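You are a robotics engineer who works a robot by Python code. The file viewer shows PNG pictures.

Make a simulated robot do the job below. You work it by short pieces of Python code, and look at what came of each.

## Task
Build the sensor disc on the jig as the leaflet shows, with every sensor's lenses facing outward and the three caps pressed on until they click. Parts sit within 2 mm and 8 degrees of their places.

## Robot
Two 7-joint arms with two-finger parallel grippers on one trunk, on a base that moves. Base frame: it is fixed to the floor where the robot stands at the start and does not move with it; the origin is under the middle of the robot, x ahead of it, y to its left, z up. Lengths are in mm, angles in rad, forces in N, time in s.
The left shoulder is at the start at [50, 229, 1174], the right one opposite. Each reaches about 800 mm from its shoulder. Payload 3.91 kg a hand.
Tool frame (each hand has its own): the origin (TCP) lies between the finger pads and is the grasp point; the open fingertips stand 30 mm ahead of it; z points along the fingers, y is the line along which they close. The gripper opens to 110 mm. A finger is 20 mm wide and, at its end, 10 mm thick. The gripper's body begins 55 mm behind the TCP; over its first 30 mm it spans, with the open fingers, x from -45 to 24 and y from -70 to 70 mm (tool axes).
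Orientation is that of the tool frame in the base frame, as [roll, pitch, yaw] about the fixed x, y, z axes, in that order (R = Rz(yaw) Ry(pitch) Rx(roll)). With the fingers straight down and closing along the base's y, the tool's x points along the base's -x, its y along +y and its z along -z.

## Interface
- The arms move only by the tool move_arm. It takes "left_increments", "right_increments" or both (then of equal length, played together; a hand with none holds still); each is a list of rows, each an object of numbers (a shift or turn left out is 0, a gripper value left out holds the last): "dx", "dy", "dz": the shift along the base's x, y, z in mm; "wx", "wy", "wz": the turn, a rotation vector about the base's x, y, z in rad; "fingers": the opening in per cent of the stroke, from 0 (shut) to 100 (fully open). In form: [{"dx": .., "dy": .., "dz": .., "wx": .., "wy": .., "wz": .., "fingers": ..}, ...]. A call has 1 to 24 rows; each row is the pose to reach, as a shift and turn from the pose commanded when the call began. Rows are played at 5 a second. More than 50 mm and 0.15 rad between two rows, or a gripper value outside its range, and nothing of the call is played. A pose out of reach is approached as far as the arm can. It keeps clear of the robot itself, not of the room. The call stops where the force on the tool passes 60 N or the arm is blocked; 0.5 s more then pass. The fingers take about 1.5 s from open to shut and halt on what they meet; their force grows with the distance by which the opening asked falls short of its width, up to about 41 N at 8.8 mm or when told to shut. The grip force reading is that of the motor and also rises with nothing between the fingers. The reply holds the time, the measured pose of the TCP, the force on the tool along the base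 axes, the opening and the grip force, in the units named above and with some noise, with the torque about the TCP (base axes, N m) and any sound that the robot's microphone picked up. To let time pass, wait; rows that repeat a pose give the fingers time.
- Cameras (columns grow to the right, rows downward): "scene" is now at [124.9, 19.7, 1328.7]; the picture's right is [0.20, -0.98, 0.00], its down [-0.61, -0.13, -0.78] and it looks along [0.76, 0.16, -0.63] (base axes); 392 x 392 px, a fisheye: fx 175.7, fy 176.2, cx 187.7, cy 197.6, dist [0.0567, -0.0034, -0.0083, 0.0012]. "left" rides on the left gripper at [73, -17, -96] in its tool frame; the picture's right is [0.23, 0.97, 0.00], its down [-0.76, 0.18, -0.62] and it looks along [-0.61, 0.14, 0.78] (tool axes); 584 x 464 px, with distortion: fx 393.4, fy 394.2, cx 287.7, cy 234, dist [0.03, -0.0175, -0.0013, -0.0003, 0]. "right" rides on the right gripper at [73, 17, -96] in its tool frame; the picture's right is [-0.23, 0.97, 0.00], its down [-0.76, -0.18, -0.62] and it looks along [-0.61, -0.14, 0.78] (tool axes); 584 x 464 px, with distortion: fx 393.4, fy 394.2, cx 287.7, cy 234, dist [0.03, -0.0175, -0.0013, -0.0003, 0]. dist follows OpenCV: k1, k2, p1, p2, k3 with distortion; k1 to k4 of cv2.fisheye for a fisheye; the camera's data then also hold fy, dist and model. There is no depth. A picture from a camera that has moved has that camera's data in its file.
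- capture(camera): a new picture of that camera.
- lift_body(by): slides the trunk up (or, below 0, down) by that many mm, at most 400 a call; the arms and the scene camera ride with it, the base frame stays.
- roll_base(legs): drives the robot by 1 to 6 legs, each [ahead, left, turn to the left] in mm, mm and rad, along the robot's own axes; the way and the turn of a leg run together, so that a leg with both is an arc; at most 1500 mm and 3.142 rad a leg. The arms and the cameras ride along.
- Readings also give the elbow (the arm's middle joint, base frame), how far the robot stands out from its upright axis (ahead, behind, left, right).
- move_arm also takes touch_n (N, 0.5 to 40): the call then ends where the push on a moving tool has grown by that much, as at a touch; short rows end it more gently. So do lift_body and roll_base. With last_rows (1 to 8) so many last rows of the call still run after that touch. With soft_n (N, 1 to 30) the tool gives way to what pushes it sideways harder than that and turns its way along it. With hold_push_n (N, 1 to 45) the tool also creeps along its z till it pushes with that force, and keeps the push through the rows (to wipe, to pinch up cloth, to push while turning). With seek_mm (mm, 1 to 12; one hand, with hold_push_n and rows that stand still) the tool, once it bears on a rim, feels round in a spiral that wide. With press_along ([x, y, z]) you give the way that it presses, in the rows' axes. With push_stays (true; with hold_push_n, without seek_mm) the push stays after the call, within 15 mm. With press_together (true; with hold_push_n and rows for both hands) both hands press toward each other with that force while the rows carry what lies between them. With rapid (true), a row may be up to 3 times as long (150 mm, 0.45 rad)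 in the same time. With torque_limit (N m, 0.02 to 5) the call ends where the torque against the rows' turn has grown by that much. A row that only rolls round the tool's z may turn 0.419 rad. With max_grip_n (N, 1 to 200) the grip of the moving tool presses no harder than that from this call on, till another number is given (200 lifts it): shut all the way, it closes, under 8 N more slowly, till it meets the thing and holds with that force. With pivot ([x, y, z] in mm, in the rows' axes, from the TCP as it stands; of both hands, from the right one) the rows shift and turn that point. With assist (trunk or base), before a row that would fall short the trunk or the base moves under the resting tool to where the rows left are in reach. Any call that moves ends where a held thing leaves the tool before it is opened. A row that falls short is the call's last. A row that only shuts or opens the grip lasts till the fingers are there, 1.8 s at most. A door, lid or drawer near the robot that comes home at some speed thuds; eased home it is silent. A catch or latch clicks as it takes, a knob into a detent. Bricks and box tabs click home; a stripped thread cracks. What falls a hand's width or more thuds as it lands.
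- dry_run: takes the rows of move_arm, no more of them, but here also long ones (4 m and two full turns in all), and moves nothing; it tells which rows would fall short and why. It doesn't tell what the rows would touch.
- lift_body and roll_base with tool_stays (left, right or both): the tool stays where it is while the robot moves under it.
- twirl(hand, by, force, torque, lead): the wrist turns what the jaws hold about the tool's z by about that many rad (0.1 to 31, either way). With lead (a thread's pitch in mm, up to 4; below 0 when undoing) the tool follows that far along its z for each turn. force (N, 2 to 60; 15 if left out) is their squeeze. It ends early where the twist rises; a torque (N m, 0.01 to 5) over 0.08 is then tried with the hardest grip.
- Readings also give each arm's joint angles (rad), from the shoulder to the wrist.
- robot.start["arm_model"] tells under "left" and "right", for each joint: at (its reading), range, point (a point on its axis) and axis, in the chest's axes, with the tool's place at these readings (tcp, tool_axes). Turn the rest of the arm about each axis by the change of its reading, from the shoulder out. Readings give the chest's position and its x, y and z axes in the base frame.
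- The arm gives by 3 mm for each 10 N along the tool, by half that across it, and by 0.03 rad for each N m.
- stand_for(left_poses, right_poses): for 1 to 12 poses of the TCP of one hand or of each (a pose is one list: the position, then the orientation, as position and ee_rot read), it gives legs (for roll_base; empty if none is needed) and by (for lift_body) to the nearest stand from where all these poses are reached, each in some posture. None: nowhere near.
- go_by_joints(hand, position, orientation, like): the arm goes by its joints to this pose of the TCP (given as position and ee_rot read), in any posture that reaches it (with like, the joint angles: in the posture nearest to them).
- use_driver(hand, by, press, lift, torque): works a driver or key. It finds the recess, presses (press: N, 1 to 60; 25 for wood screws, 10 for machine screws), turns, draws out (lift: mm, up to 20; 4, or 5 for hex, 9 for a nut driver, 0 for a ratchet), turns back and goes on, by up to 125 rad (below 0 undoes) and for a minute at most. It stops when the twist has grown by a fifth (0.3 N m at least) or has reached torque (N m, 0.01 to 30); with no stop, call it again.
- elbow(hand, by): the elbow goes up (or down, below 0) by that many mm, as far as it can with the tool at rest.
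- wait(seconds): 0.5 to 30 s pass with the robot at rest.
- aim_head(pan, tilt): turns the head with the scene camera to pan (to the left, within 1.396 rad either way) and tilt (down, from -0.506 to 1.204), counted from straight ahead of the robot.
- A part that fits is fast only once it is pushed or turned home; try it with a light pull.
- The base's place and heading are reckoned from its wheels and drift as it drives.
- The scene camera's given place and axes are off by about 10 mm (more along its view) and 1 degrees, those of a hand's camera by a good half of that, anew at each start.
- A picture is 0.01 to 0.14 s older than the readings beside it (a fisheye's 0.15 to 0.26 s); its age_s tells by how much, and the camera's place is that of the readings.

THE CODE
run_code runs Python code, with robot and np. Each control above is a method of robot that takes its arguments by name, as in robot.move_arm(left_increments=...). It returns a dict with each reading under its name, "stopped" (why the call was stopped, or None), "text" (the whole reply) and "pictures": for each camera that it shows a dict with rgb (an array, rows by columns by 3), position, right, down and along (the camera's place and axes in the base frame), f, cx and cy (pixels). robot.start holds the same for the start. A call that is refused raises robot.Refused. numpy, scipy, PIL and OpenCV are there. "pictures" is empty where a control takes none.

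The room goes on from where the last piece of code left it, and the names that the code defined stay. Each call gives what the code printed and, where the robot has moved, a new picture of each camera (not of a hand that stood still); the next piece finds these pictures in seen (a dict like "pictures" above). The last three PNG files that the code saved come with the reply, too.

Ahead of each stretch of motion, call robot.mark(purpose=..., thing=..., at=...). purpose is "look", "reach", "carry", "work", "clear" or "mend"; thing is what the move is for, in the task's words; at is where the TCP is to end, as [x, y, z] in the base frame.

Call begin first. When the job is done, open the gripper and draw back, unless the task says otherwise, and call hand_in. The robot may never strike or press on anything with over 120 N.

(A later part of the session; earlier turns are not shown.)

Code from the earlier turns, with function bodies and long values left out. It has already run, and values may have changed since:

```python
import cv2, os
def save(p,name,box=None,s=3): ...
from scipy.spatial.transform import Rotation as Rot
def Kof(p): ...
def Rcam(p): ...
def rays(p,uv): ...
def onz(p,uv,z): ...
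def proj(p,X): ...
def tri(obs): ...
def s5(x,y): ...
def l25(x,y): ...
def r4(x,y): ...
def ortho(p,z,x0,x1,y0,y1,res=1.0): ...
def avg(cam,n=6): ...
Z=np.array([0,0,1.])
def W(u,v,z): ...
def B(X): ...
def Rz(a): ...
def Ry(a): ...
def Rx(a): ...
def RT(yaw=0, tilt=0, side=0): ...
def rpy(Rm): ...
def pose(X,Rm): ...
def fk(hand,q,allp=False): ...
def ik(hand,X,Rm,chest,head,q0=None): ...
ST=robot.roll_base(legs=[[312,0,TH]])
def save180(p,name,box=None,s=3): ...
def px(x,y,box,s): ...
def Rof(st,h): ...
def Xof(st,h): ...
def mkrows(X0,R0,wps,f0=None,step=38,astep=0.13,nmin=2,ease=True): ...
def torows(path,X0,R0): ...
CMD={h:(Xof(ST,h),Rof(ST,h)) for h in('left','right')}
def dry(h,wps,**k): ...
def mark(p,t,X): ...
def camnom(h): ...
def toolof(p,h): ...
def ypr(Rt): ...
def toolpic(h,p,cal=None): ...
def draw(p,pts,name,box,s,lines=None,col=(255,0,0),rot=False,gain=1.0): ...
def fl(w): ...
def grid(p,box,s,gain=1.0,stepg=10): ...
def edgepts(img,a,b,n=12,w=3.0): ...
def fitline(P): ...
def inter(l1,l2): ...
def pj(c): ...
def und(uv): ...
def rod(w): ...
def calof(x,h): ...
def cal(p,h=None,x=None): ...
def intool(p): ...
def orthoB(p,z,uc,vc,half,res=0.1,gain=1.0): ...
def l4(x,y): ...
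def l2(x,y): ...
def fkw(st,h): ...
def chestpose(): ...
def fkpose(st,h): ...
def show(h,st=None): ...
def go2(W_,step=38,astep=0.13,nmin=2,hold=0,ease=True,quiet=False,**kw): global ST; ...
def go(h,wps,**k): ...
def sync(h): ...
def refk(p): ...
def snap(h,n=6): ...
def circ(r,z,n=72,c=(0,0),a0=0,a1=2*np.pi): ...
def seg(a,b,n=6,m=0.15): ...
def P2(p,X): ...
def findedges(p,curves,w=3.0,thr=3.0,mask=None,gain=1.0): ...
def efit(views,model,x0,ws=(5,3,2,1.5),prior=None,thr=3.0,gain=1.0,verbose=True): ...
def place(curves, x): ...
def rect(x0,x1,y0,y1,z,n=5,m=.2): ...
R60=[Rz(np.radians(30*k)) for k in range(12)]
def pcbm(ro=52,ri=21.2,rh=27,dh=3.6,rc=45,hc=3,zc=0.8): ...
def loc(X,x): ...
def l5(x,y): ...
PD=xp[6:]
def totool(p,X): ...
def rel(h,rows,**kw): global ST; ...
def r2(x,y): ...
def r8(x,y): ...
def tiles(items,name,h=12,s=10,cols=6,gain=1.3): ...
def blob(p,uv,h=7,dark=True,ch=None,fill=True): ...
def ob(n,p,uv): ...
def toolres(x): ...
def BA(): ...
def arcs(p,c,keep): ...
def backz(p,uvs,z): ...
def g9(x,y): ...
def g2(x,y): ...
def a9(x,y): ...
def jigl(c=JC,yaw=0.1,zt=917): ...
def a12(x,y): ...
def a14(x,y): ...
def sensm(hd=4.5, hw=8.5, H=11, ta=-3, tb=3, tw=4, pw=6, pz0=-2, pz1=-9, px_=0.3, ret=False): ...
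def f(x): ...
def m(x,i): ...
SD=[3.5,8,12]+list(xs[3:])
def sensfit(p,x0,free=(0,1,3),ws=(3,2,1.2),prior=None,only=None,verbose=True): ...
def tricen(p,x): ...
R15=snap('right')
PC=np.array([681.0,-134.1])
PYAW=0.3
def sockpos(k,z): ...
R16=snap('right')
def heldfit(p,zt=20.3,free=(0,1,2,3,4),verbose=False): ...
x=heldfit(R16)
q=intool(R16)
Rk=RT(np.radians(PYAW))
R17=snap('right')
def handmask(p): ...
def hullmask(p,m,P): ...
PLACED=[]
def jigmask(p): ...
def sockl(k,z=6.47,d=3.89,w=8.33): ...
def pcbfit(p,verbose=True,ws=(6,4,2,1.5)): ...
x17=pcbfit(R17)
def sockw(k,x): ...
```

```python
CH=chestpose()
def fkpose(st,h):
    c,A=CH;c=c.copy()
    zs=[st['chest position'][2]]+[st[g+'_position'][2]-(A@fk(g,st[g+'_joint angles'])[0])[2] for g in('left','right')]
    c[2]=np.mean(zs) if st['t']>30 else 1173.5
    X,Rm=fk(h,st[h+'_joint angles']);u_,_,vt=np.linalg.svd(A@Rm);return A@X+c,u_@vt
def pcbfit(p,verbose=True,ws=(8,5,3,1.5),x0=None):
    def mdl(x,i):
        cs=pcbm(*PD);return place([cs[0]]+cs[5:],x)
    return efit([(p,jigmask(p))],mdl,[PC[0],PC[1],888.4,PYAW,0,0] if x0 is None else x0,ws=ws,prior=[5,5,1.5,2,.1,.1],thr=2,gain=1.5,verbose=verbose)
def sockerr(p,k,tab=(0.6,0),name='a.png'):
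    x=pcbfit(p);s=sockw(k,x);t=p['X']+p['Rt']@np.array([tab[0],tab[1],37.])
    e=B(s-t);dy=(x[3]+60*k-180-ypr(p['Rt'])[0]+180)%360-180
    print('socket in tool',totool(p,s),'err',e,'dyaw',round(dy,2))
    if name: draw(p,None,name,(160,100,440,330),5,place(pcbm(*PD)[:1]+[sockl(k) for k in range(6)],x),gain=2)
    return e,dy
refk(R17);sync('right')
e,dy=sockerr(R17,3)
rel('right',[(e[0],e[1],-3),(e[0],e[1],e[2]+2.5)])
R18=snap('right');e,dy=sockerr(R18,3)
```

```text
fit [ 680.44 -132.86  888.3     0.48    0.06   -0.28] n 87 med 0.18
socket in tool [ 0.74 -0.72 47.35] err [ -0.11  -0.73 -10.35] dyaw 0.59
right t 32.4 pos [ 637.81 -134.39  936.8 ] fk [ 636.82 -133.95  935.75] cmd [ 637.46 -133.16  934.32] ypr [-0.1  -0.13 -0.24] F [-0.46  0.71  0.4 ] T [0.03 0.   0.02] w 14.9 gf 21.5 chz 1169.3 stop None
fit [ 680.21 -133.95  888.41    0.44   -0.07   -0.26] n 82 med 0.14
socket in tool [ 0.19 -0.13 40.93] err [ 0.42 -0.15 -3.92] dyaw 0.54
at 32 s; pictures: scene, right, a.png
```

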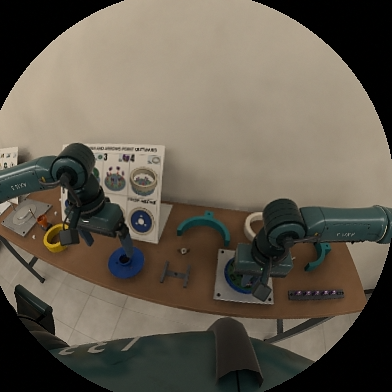

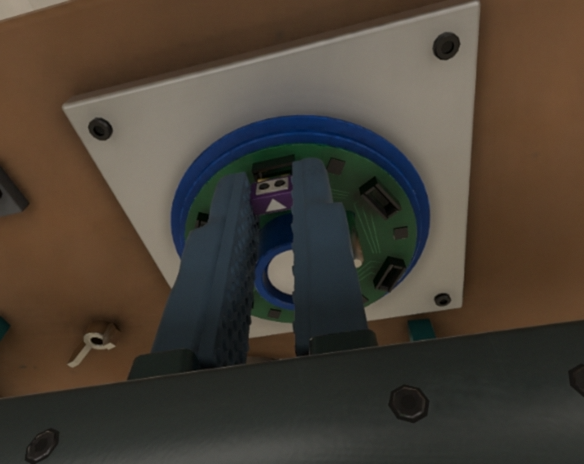

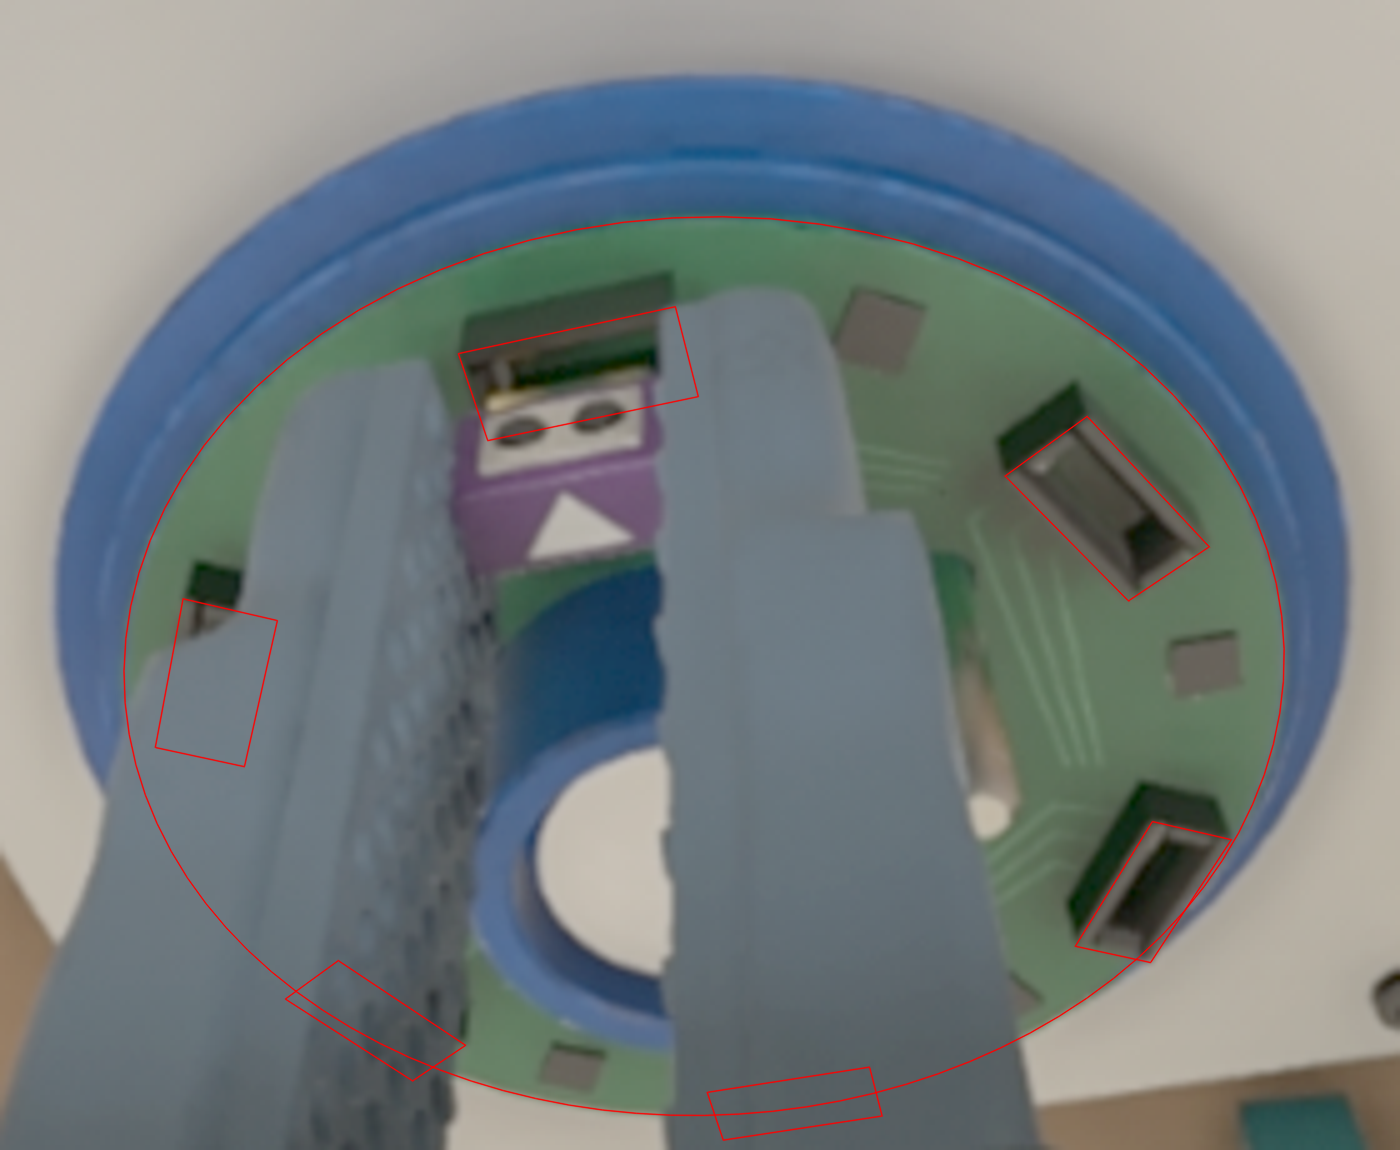

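```python
mark("work","sensor 1",sockpos(3,927))
sync('right')
rel('right',[(e[0],e[1],-z) for z in (1.5,3,4,5,6,7,8,9,10,11,12)],touch_n=6)
R19=snap('right');e,dy=sockerr(R19,3)
x=pcbfit(R19)
q=intool(R19);print('tri',onz(q,blob(R19,px(525,530,(200,130),7),12,False,1),20.0))
```

```text
right t 34.9 pos [ 638.66 -134.68  925.4 ] fk [ 638.81 -135.    925.22] cmd [ 637.24 -134.1   923.75] ypr [-0.08 -0.29  0.05] F [-0.6   1.97  2.9 ] T [ 0.08 -0.01  0.02] w 14.9 gf 22.1 chz 1169.4 stop None
fit [ 681.73 -134.07  889.68    0.6    -3.63   -0.03] n 80 med 0.24
socket in tool [ 1.03  0.44 31.83] err [-0.46  0.44  5.17] dyaw 0.68
fit [ 681.73 -134.07  889.68    0.6    -3.63   -0.03] n 80 med 0.24
tri [ 0.25  0.22 20.  ]
at 35 s; pictures: scene, right, a.png
```

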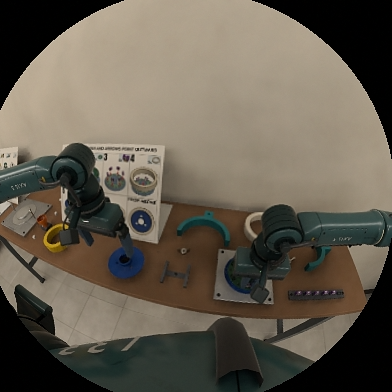

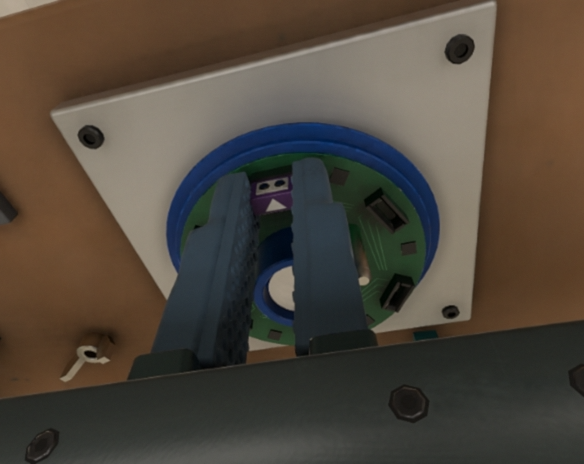

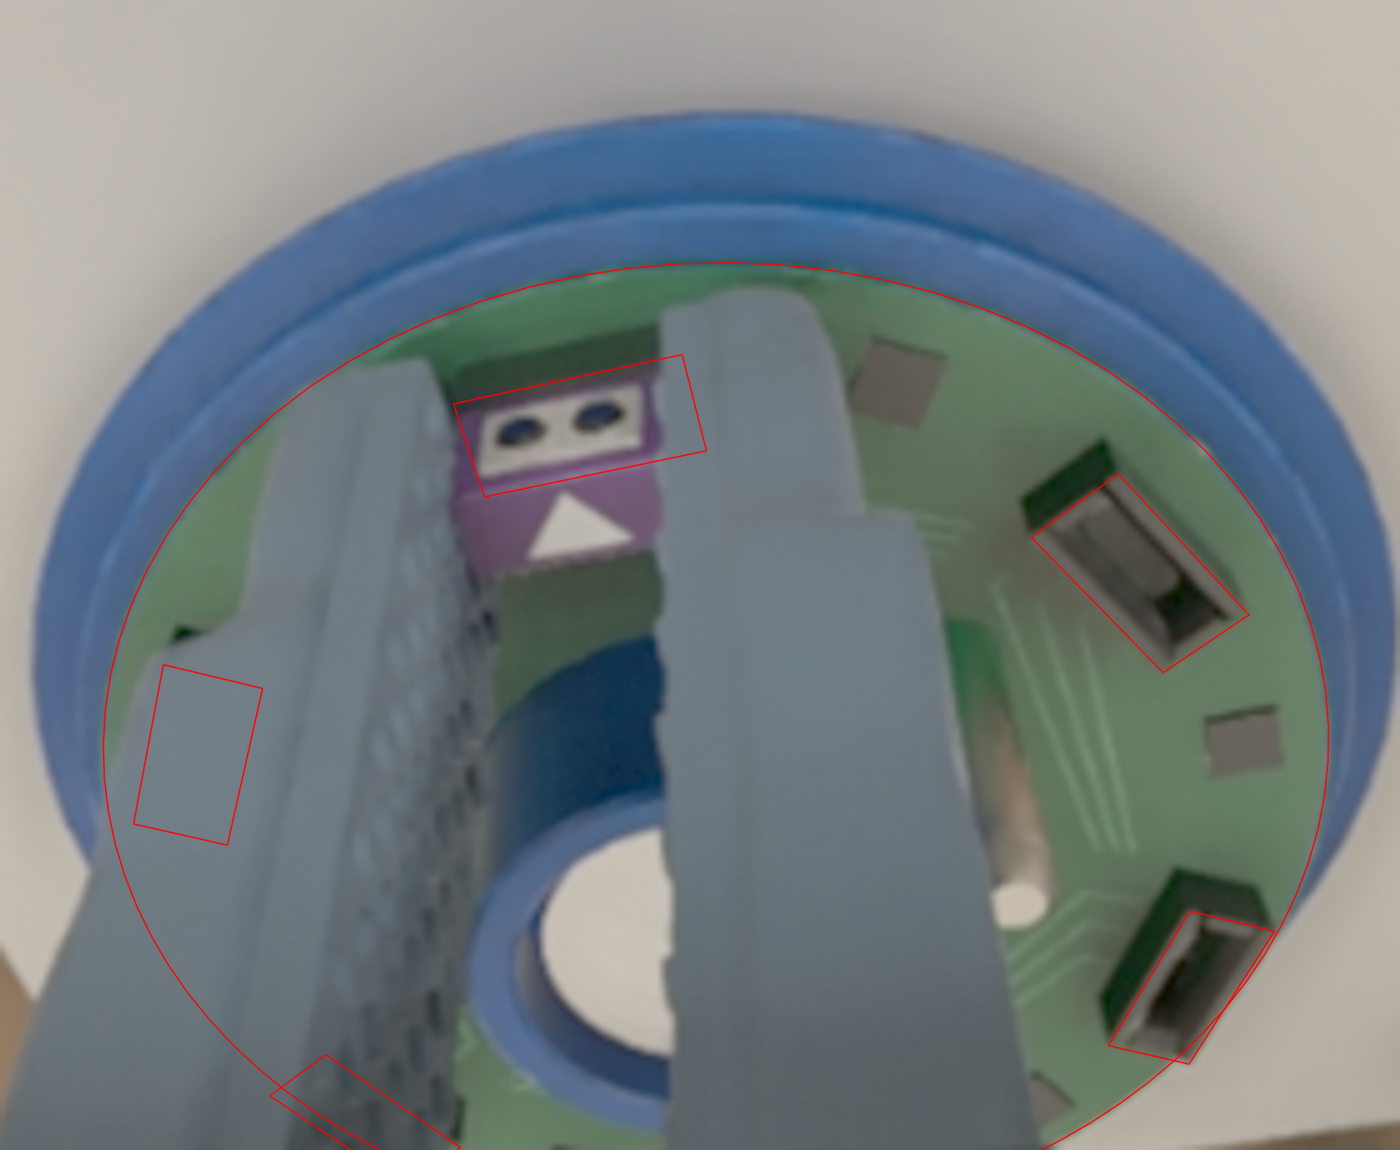

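```python
rel('right',[(0,0,-z) for z in (.7,1.4,2.1,2.8)],touch_n=9)
R20=snap('right');e,dy=sockerr(R20,3)
q=intool(R20);print('tri',onz(q,blob(R20,px(525,530,(200,130),7),12,False,1),20.0))
```

```text
right t 36.4 pos [ 638.78 -134.6   925.4 ] fk [ 638.42 -134.88  925.15] cmd [ 638.42 -134.88  925.15] ypr [-0.14 -0.29 -0.17] F [-0.18  1.06  0.7 ] T [ 0.01 -0.02  0.03] w 14.9 gf 21.9 chz 1169.3 stop stopped in row 4 (right hand): the force on the tool changed by as much as was asked; the commanded pose now lies on the row's line, as far along as the tool got
    ["stopped in row 4 (right hand): the force on the tool changed by as much as was asked; the commanded pose now lies on the row's line, as far along as the tool got"]
fit [ 680.85 -134.33  890.18    0.62   -3.15   -0.08] n 80 med 0.2
socket in tool [ 1.49  0.18 30.88] err [-0.92  0.2   6.11] dyaw 0.76
tri [ 0.23  0.18 20.  ]
at 36 s; pictures: scene, a.png
```

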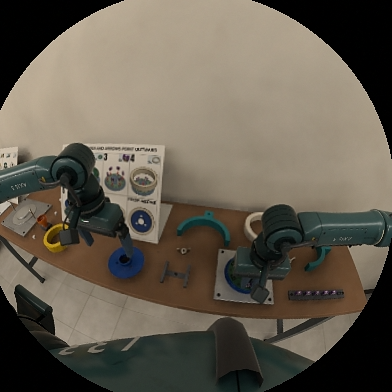

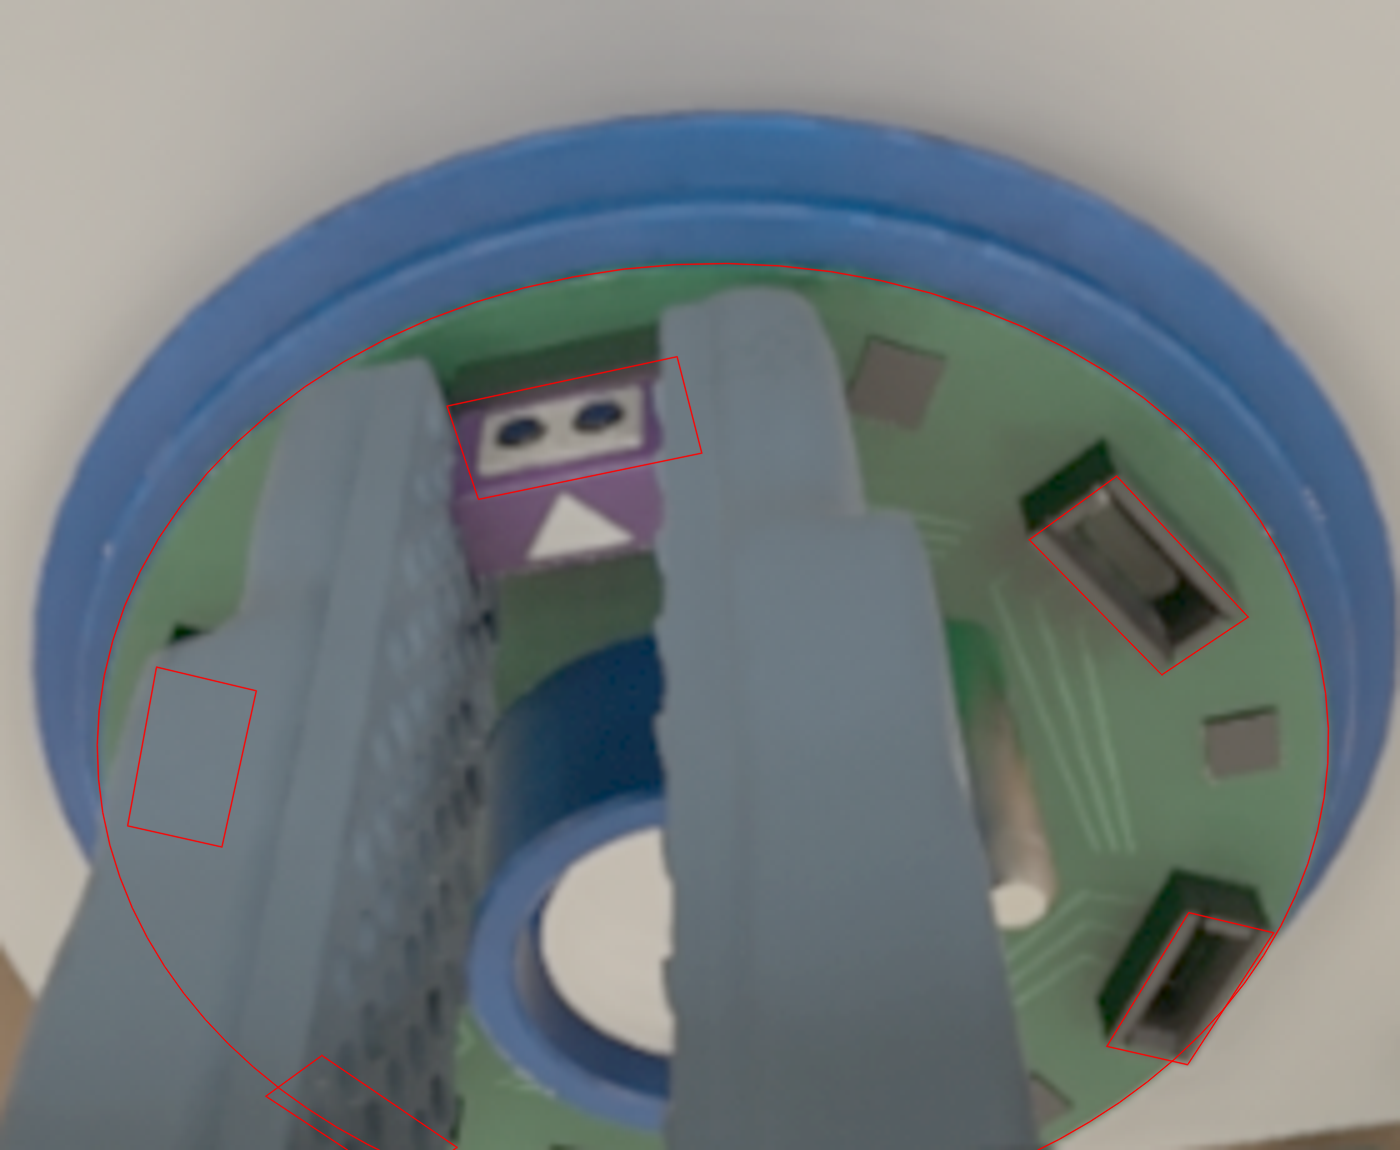

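```python
mark("clear","sensor 1",sockpos(3,962))
rel('right',[(0,0,0,21),(-.5,0,3,21),(-1,0,14,21),(-2,0,38,21)])
PLACED=[3]
R21=snap('right');x=pcbfit(R21)
def sensors_l(x,ks): return sum([place([(c*[-1,-1,1]+[43.47,0,18.4])@R60[2*k].T for c in sensm(*SD)],x) for k in ks],[])
draw(R21,None,'a.png',(160,70,440,300),5,place(pcbm(*PD)[:1]+[sockl(k) for k in range(6) if k not in PLACED],x)+sensors_l(x,PLACED),gain=2);
```

```text
right t 37.9 pos [ 639.04 -134.35  964.  ] fk [ 637.48 -133.75  963.43] cmd [ 636.42 -134.88  963.15] ypr [-0.09 -0.3  -0.03] F [0.2  0.47 0.7 ] T [0. 0. 0.] w 20.9 gf 0.0 chz 1169.3 stop None
fit [ 681.2  -133.84  888.28    0.44   -0.07   -0.  ] n 121 med 0.15
at 38 s; pictures: scene, right, a.png
```

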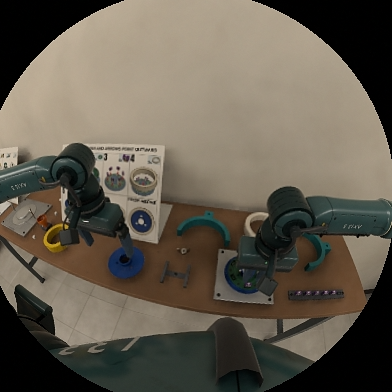

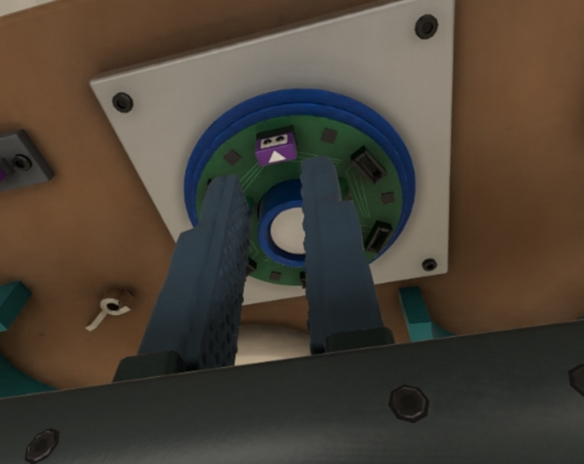

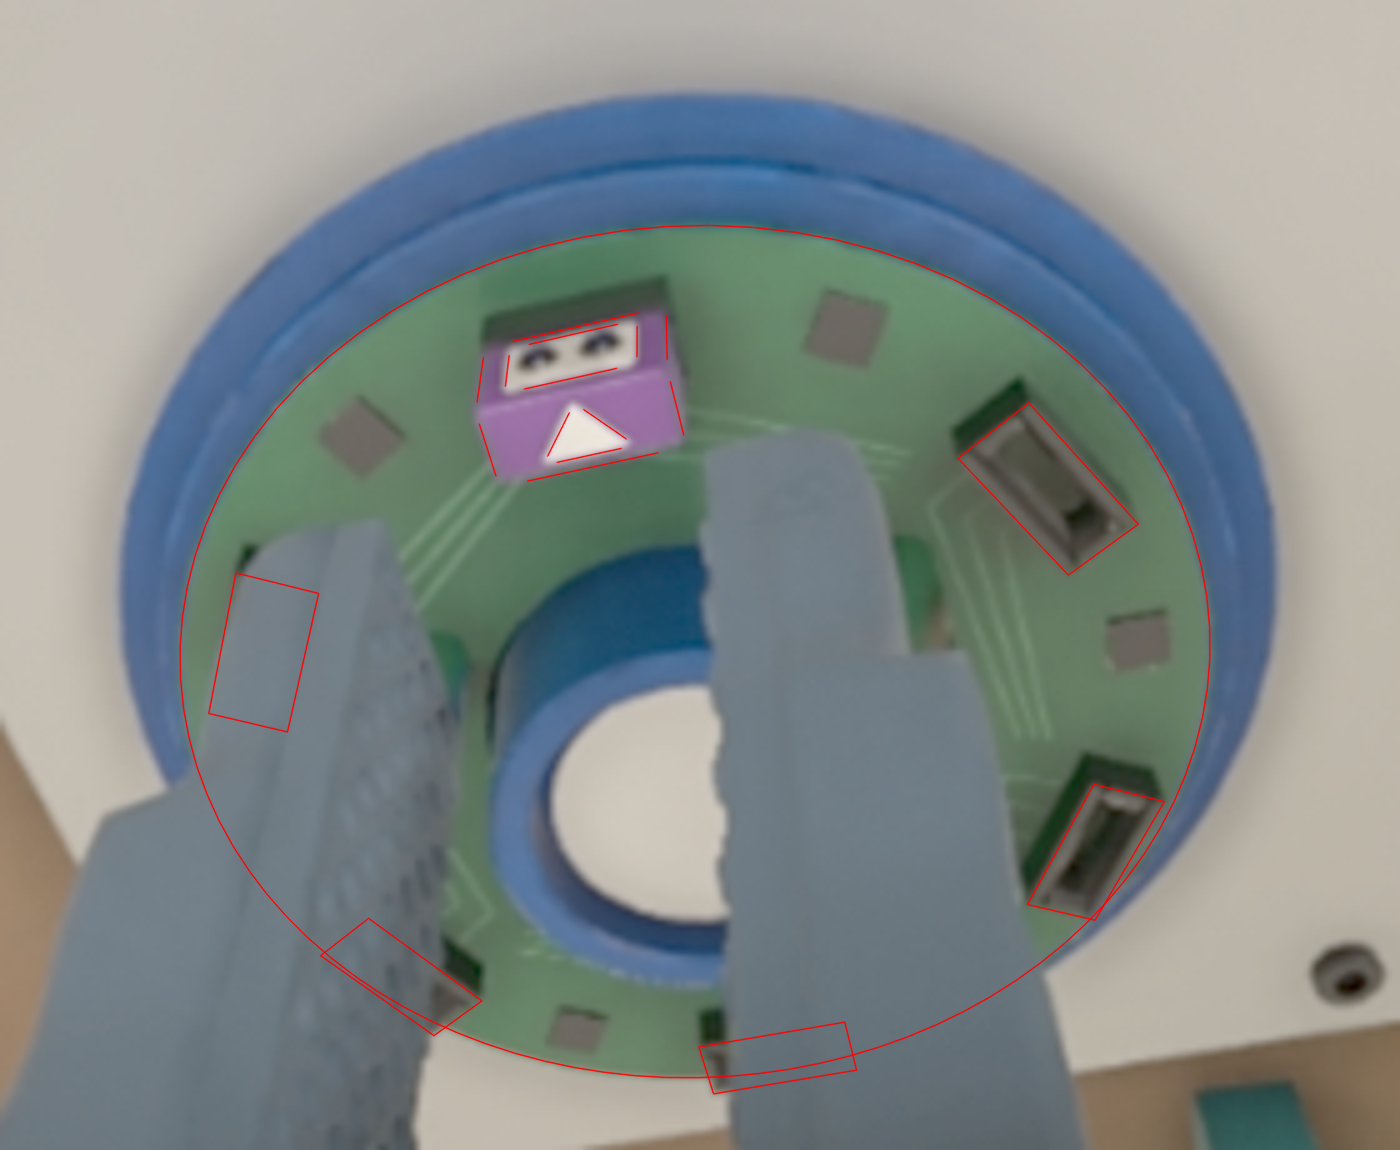

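```python
PC=np.array([681.0,-133.9]);PYAW=0.45
RACK={i:np.array([631.4,-286.2-31.0*i]) for i in range(6)}
def yawpath(pts,y0,y1,fing=None):
    pts=[np.array(p) for p in pts];d=np.r_[0,np.cumsum([np.linalg.norm(pts[i+1]-pts[i]) for i in range(len(pts)-1)])]
    n=max(2,int(abs(y1-y0)/20)+2);ss=np.unique(np.r_[d[1:],np.linspace(0,d[-1],n)[1:]].round(4));out=[]
    for s_ in ss:
        X=np.array([np.interp(s_,d,[p[j] for p in pts]) for j in range(3)]);w=(X,RT(np.radians(y0+(y1-y0)*s_/d[-1])))
        out.append(w+((fing,) if fing is not None else ()))
    return out
YAWR=0
def to_rack(i,n):
    global YAWR
    u,v=RACK[i];mark("reach","sensor %d"%n,W(u,v,905.3));sync('right')
    X0=CMD['right'][0];b=B(X0)
    go('right',yawpath([X0,W(b[0]+(u-b[0])*.2,b[1]+(v-b[1])*.2,970),W(u,v+22,958),W(u,v-.6,936)],YAWR,0,21)+[(W(u,v-.6,920.5),RT(0),21)],astep=.14)
    YAWR=0
    p=snap('right');x=sensfit(p,tricen(p,[u,v,885.3,0]),only=[0,1,2,3,7],ws=(2,1.2));e=W(*x[:3])-(p['X']+p['Rt']@np.array([0,0,20.]))
    print('sensor in tool',totool(p,W(*x[:3])),'err',B(e));return p,x,B(e)
def down_rack(e,x):
    sync('right')
    rel('right',[(e[0],e[1]-.2,-2.5),(e[0],e[1]-.2,-5),(e[0],e[1]-.2,-9),(e[0],e[1],e[2]+2),(e[0],e[1],e[2])],touch_n=5)
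    p=snap('right');x=sensfit(p,tricen(p,x),only=[0,1,2,3,7],ws=(2,1.2));t=totool(p,W(*x[:3]));print('sensor in tool',t)
    draw(p,None,'b.png',(200,130,380,260),5,place(sensm(*SD),x),gain=2);return t
p,x,e=to_rack(4,2)
if np.abs(e[:2]).max()<3.5: t=down_rack(e,x)
```

```text
right t 40.1 pos [ 630.12 -411.96  922.4 ] fk [ 629.89 -411.94  921.66] cmd [ 631.4 -410.8  920.5] ypr [ 0.43  0.26 -0.14] F [-0.48 -0.31 -0.3 ] T [-0.    0.03  0.02] w 20.9 gf 0.0 chz 1169.4 stop None
fit [ 630.23 -410.52   -0.23] n 38 med 0.05
sensor in tool [-0.51  1.51 36.36] err [  0.43   1.47 -16.36]
right t 41.4 pos [ 631.68 -408.52  904.5 ] fk [ 630.46 -410.35  904.03] cmd [ 630.32 -410.47  905.3 ] ypr [ 0.35  0.34 -0.21] F [0.22 0.57 0.6 ] T [-0.04 -0.    0.03] w 20.9 gf 0.2 chz 1169.4 stop None
fit [ 630.21 -410.72   -0.15] n 40 med 0.08
sensor in tool [ 0.14 -0.31 18.74]
at 41 s; pictures: scene, right, b.png
```

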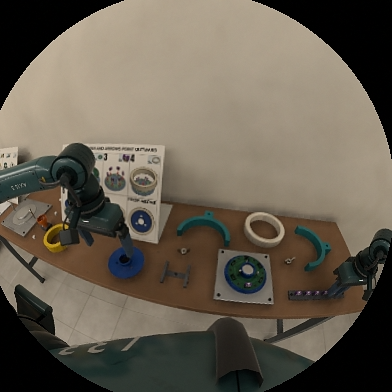

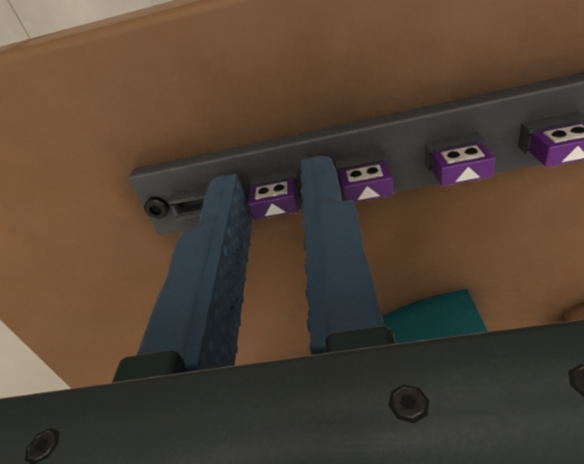

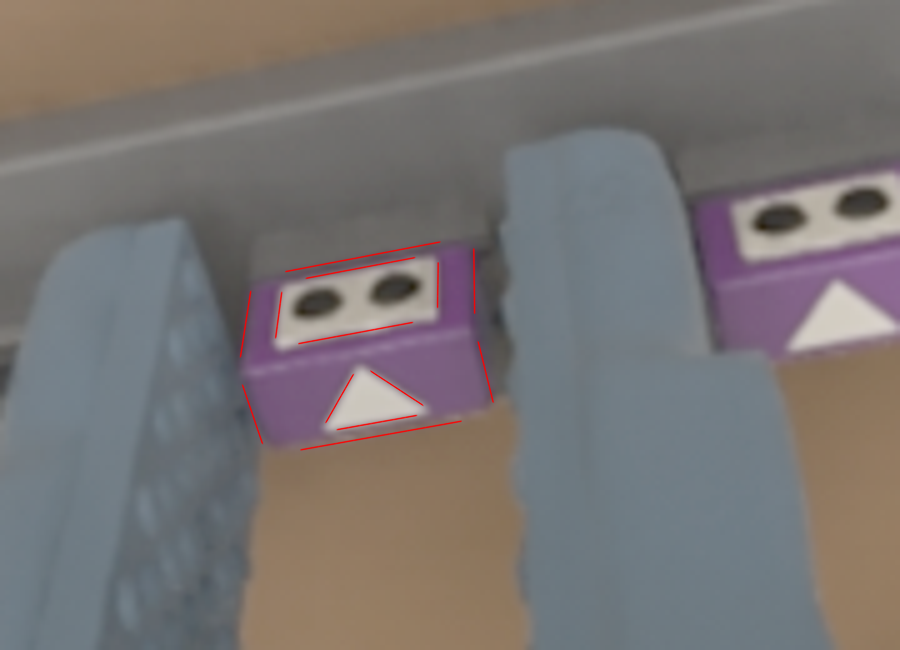

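```python
def grip_sensor(t):
    dz=float(np.clip(20-t[2],-1.5,1.5))*.7
    rel('right',[(0,0,dz),(0,0,dz,0),(0,0,dz,0)] if abs(dz)>.5 else [(0,0,0,0),(0,0,0,0)],max_grip_n=25)
    p=snap('right');zt=totool(p,W(631,B(p['X'])[1],885.3))[2]
    tr=onz(intool(p),blob(p,(275,206),13,False,1),zt);print('top z in tool',zt,'tri',tr)
    return zt,tr
def carry_sensor(k,yaw,n,zt):
    global YAWR
    mark("carry","sensor %d"%n,sockpos(k,927));sync('right')
    X0=CMD['right'][0];T=sockpos(k,970);A=X0+Z*32;yaw=yaw+PYAW
    wp=[(A,RT(0))]+yawpath([A,A+(T-A)*[.2,.2,.9],T+(A-T)*[.08,.08,0],sockpos(k,962)],0,yaw)+[(sockpos(k,944),RT(np.radians(yaw)))]
    r=dry('right',wp,astep=.14)
    if 'every row' not in r['text']: return None
    rel('right',[(0,0,2),(0,0,6),(0,0,14)])
    if ST['stopped']: return None
    go('right',wp,astep=.14);YAWR=yaw
    return snap('right')
zt,tr=grip_sensor(t)
if 13.5<ST['right_grip_width']<16:
    p=carry_sensor(0,-180,2,zt)
    if p is not None:
        tr=onz(intool(p),blob(p,(275,206),13,False,1),zt);print('tri',tr);TAB=(tr[0]+.35,0)
        e,dy=sockerr(p,0,TAB);print(ST['right_joint angles'])
```

```text
right t 42.3 pos [ 631.61 -408.4   904.6 ] fk [ 630.15 -409.74  904.09] cmd [ 630.32 -410.47  906.18] ypr [ 0.46  0.34 -0.17] F [-0.3  -0.45 -0.5 ] T [-0.01 -0.02  0.03] w 15.2 gf 22.0 chz 1169.3 stop None
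top z in tool 18.787481511281797 tri [-0.42  0.17 18.79]
right hand would fall short: row 23, 24 (row 23: joint 7 at its end (1 is at the shoulder); short by 4.0 mm and 1.972 rad; another posture of the arm reaches the last pose; with assist the robot looks for a place from which the rows are in reach)
at 42 s; pictures: scene, right
```

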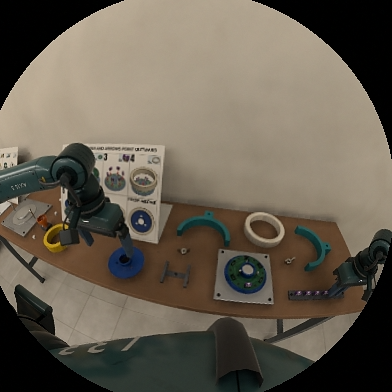

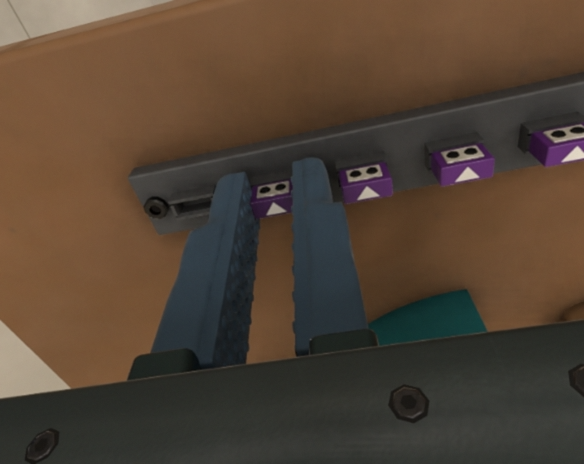

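```python
def torows(path,X0,R0):
    rows=[];wp=np.zeros(3)
    for X,Rm,f in path:
        d=X-X0; w=Rot.from_matrix(Rm@R0.T).as_rotvec();a=np.linalg.norm(w)
        if a>1:
            w2=w*(a-2*np.pi)/a
            if np.linalg.norm(w2-wp)<np.linalg.norm(w-wp): w=w2
        wp=w
        r=dict(dx=float(d[0]),dy=float(d[1]),dz=float(d[2]),wx=float(w[0]),wy=float(w[1]),wz=float(w[2]))
        if f is not None: r['fingers']=float(np.clip(f/1.1,0,100))
        rows.append(r)
    return rows
p=carry_sensor(0,-180,2,zt)
if p is not None:
    tr=onz(intool(p),blob(p,(275,206),13,False,1),zt);print('tri',tr);TAB=(tr[0]+.35,0)
    e,dy=sockerr(p,0,TAB);print(ST['right_joint angles'])
```

```text
every row is in reach
right t 43.3 pos [ 630.44 -409.99  919.2 ] fk [ 630.4  -409.68  918.65] cmd [ 630.15 -409.74  918.09] ypr [ 0.32  0.27 -0.13] F [0.82 0.03 0.6 ] T [ 0.01  0.02 -0.03] w 15.2 gf 21.8 chz 1169.3 stop None
right t 49.2 pos [ 726.56 -133.27  943.7 ] fk [ 725.45 -132.87  943.57] cmd [ 724.5  -133.56  944.  ] ypr [-179.44   -0.1     0.09] F [ 0.82 -0.48 -0.3 ] T [-0.   -0.01 -0.04] w 15.2 gf 22.3 chz 1168.6 stop None
tri [-0.47  0.13 18.79]
fit [ 680.69 -133.99  888.34    0.65    0.68    0.04] n 88 med 0.25
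socket in tool [-1.14  0.55 49.28] err [ -1.04  -0.58 -12.28] dyaw 0.09
[1.555, 0.56, -1.667, 1.878, -1.614, 1.477, 1.3]
at 49 s; pictures: scene, right, a.png
```

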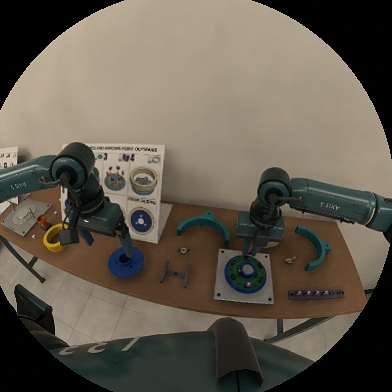

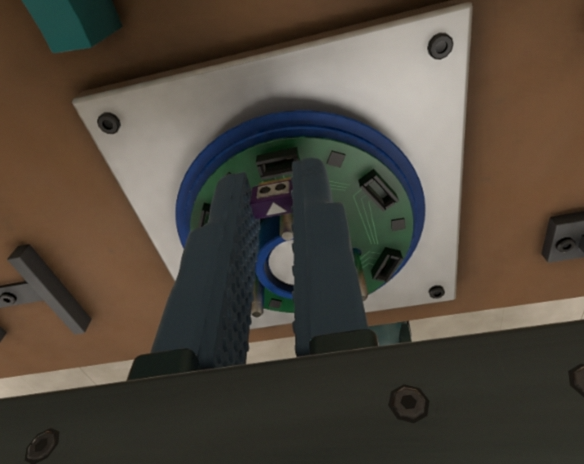

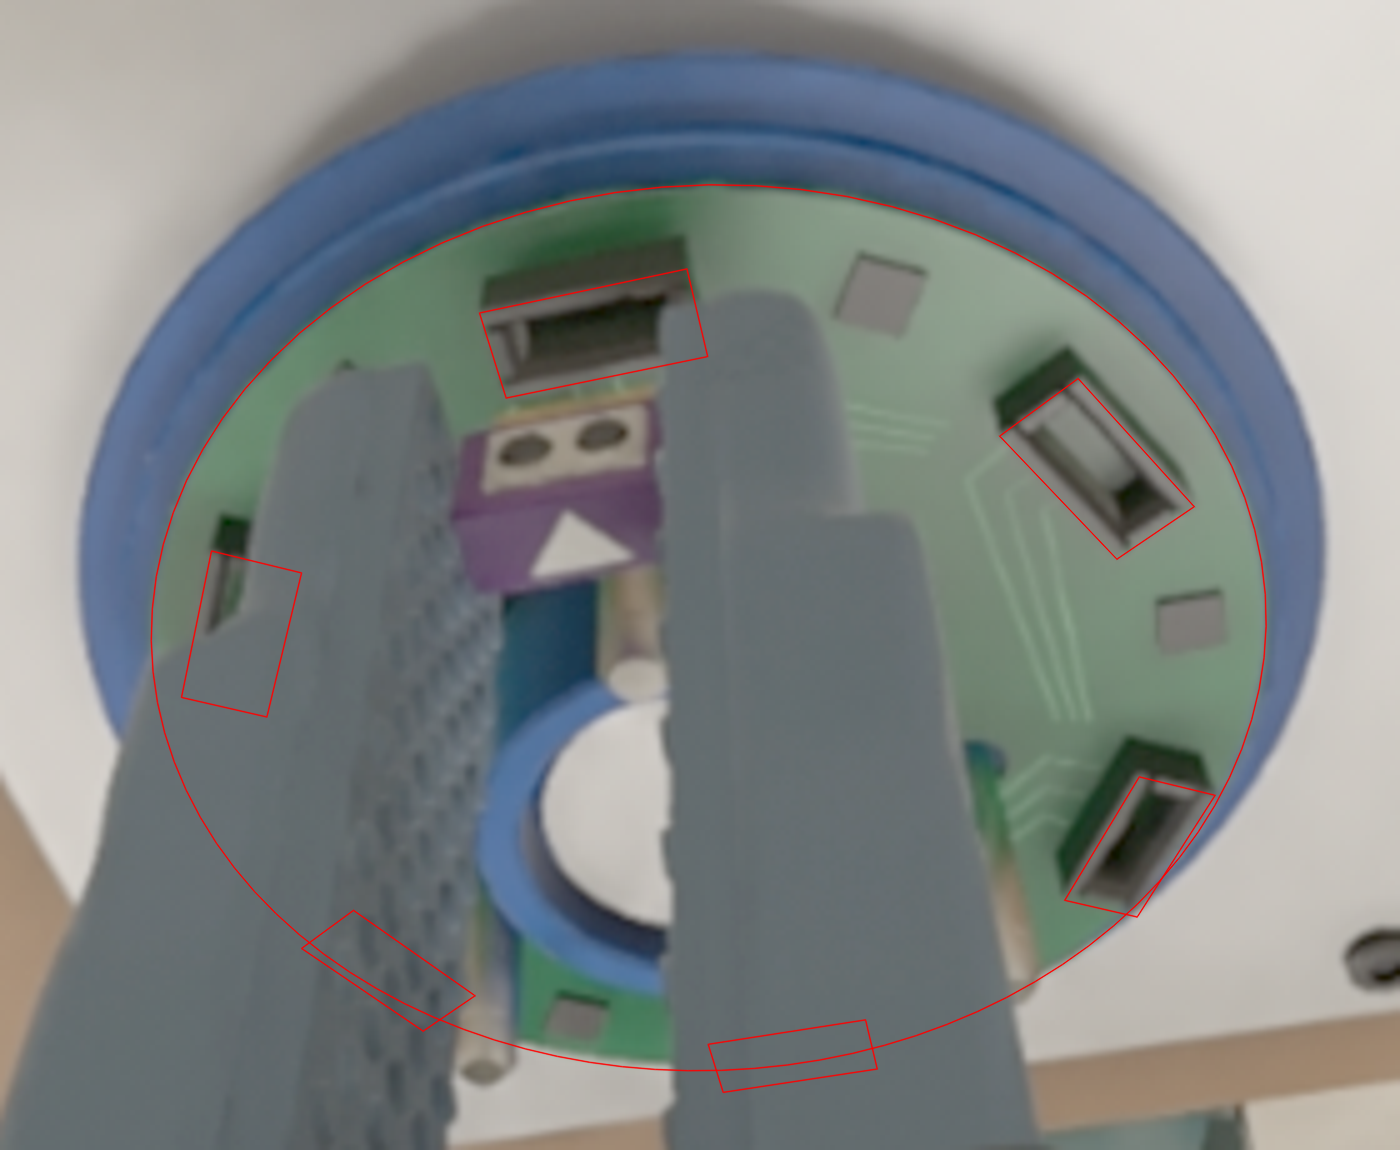

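```python
def sockerr(p,k,tab=(0.6,0,37),name='a.png'):
    x=pcbfit(p);s=sockw(k,x);t=p['X']+p['Rt']@np.array(tab)
    e=B(s-t);dy=(x[3]+60*k-180-ypr(p['Rt'])[0]+180)%360-180
    print('socket in tool',totool(p,s),'err',e,'dyaw',round(dy,2))
    if name: draw(p,None,name,(160,100,440,330),4,place(pcbm(*PD)[:1]+[sockl(k) for k in range(6) if k not in PLACED],x),gain=2)
    return e,dy
def insert(p,k,n,zt):
    tr=onz(intool(p),blob(p,(275,206),13,False,1),zt);TAB=(tr[0]+.65,0,zt+17);print('tab',TAB)
    e,dy=sockerr(p,k,TAB)
    if np.abs(e[:2]).max()>3.5 or abs(dy)>2: return False
    sync('right');rel('right',[(e[0],e[1],-3),(e[0],e[1],e[2]/2-1),(e[0],e[1],e[2]+2.5)])
    p=snap('right');e,dy=sockerr(p,k,TAB)
    if np.abs(e[:2]).max()>1.8: return False
    mark("work","sensor %d"%n,sockpos(k,906.7+zt));sync('right')
    D=-e[2]+5.2+4.5;zs=np.linspace(0,D,int(D/1.2)+1)[1:]
    rel('right',[(e[0],e[1],-z) for z in zs],touch_n=6)
    p=snap('right');e,dy=sockerr(p,k,TAB,'b.png')
    print('tri',onz(intool(p),blob(p,(275,206),13,False,1),zt),'sensor top z',B(p['X'])[2]-zt)
    return B(p['X'])[2]-zt<907
def release(k,n):
    a=np.radians(60*k);o=np.array([np.cos(a),np.sin(a)])
    mark("clear","sensor %d"%n,sockpos(k,963))
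    rel('right',[(0,0,0,21),(*(.3*o),3,21),(*(.6*o),14,21),(*(2*o),38,21)])
    PLACED.append(k)
    p=snap('right');x=pcbfit(p)
    draw(p,None,'c.png',(160,70,440,300),5,place(pcbm(*PD)[:1]+[sockl(k) for k in range(6) if k not in PLACED],x)+sensors_l(x,PLACED),gain=2)
ok=insert(p,0,2,zt);print(ok)
if ok: release(0,2)
```

```text
tab (np.float64(0.17649837700541016), 0, np.float64(35.7874815112818))
fit [ 680.69 -133.99  888.34    0.65    0.68    0.04] n 88 med 0.25
socket in tool [-1.14  0.55 49.28] err [ -1.34  -0.58 -13.49] dyaw 0.09
right t 50.2 pos [ 723.77 -134.81  934.4 ] fk [ 723.43 -134.95  933.82] cmd [ 724.12 -133.45  932.58] ypr [-179.99   -0.09    0.05] F [-0.66  0.25  0.3 ] T [-0.   -0.01 -0.02] w 15.2 gf 22.4 chz 1168.6 stop None
fit [ 681.03 -134.29  888.37    0.38    0.4    -0.1 ] n 78 med 0.16
socket in tool [ 1.17 -1.01 39.28] err [ 0.99  1.   -3.5 ] dyaw 0.38
right t 52.8 pos [ 723.49 -132.81  925.7 ] fk [ 724.77 -132.73  925.52] cmd [ 724.77 -132.73  925.52] ypr [-179.97   -0.01    0.08] F [ 0.35 -0.28  1.6 ] T [-0.02 -0.03 -0.02] w 15.2 gf 21.4 chz 1168.5 stop stopped in row 10 (right hand): the force on the tool changed by as much as was asked; the commanded pose now lies on the row's line, as far along as the tool got
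    ["stopped in row 10 (right hand): the force on the tool changed by as much as was asked; the commanded pose now lies on the row's line, as far along as the tool got"]
fit [ 678.57 -134.37  886.21    0.8     2.2    -2.64] n 60 med 0.21
socket in tool [-2.52  0.69 34.53] err [-2.69 -0.69  1.26] dyaw 0.77
tri [-0.47  0.13 18.79] sensor top z 906.7333513910768
True
right t 54.2 pos [ 727.57 -133.8   962.9 ] fk [ 727.34 -134.49  962.86] cmd [ 726.77 -132.73  963.52] ypr [179.89   0.01   0.06] F [ 0.57 -0.22 -0.1 ] T [-0.01 -0.01  0.02] w 20.9 gf 0.0 chz 1168.6 stop None
fit [ 680.91 -134.05  888.44    0.49    0.03   -0.08] n 101 med 0.19
at 54 s; pictures: scene, right, a.png, b.png, c.png
```

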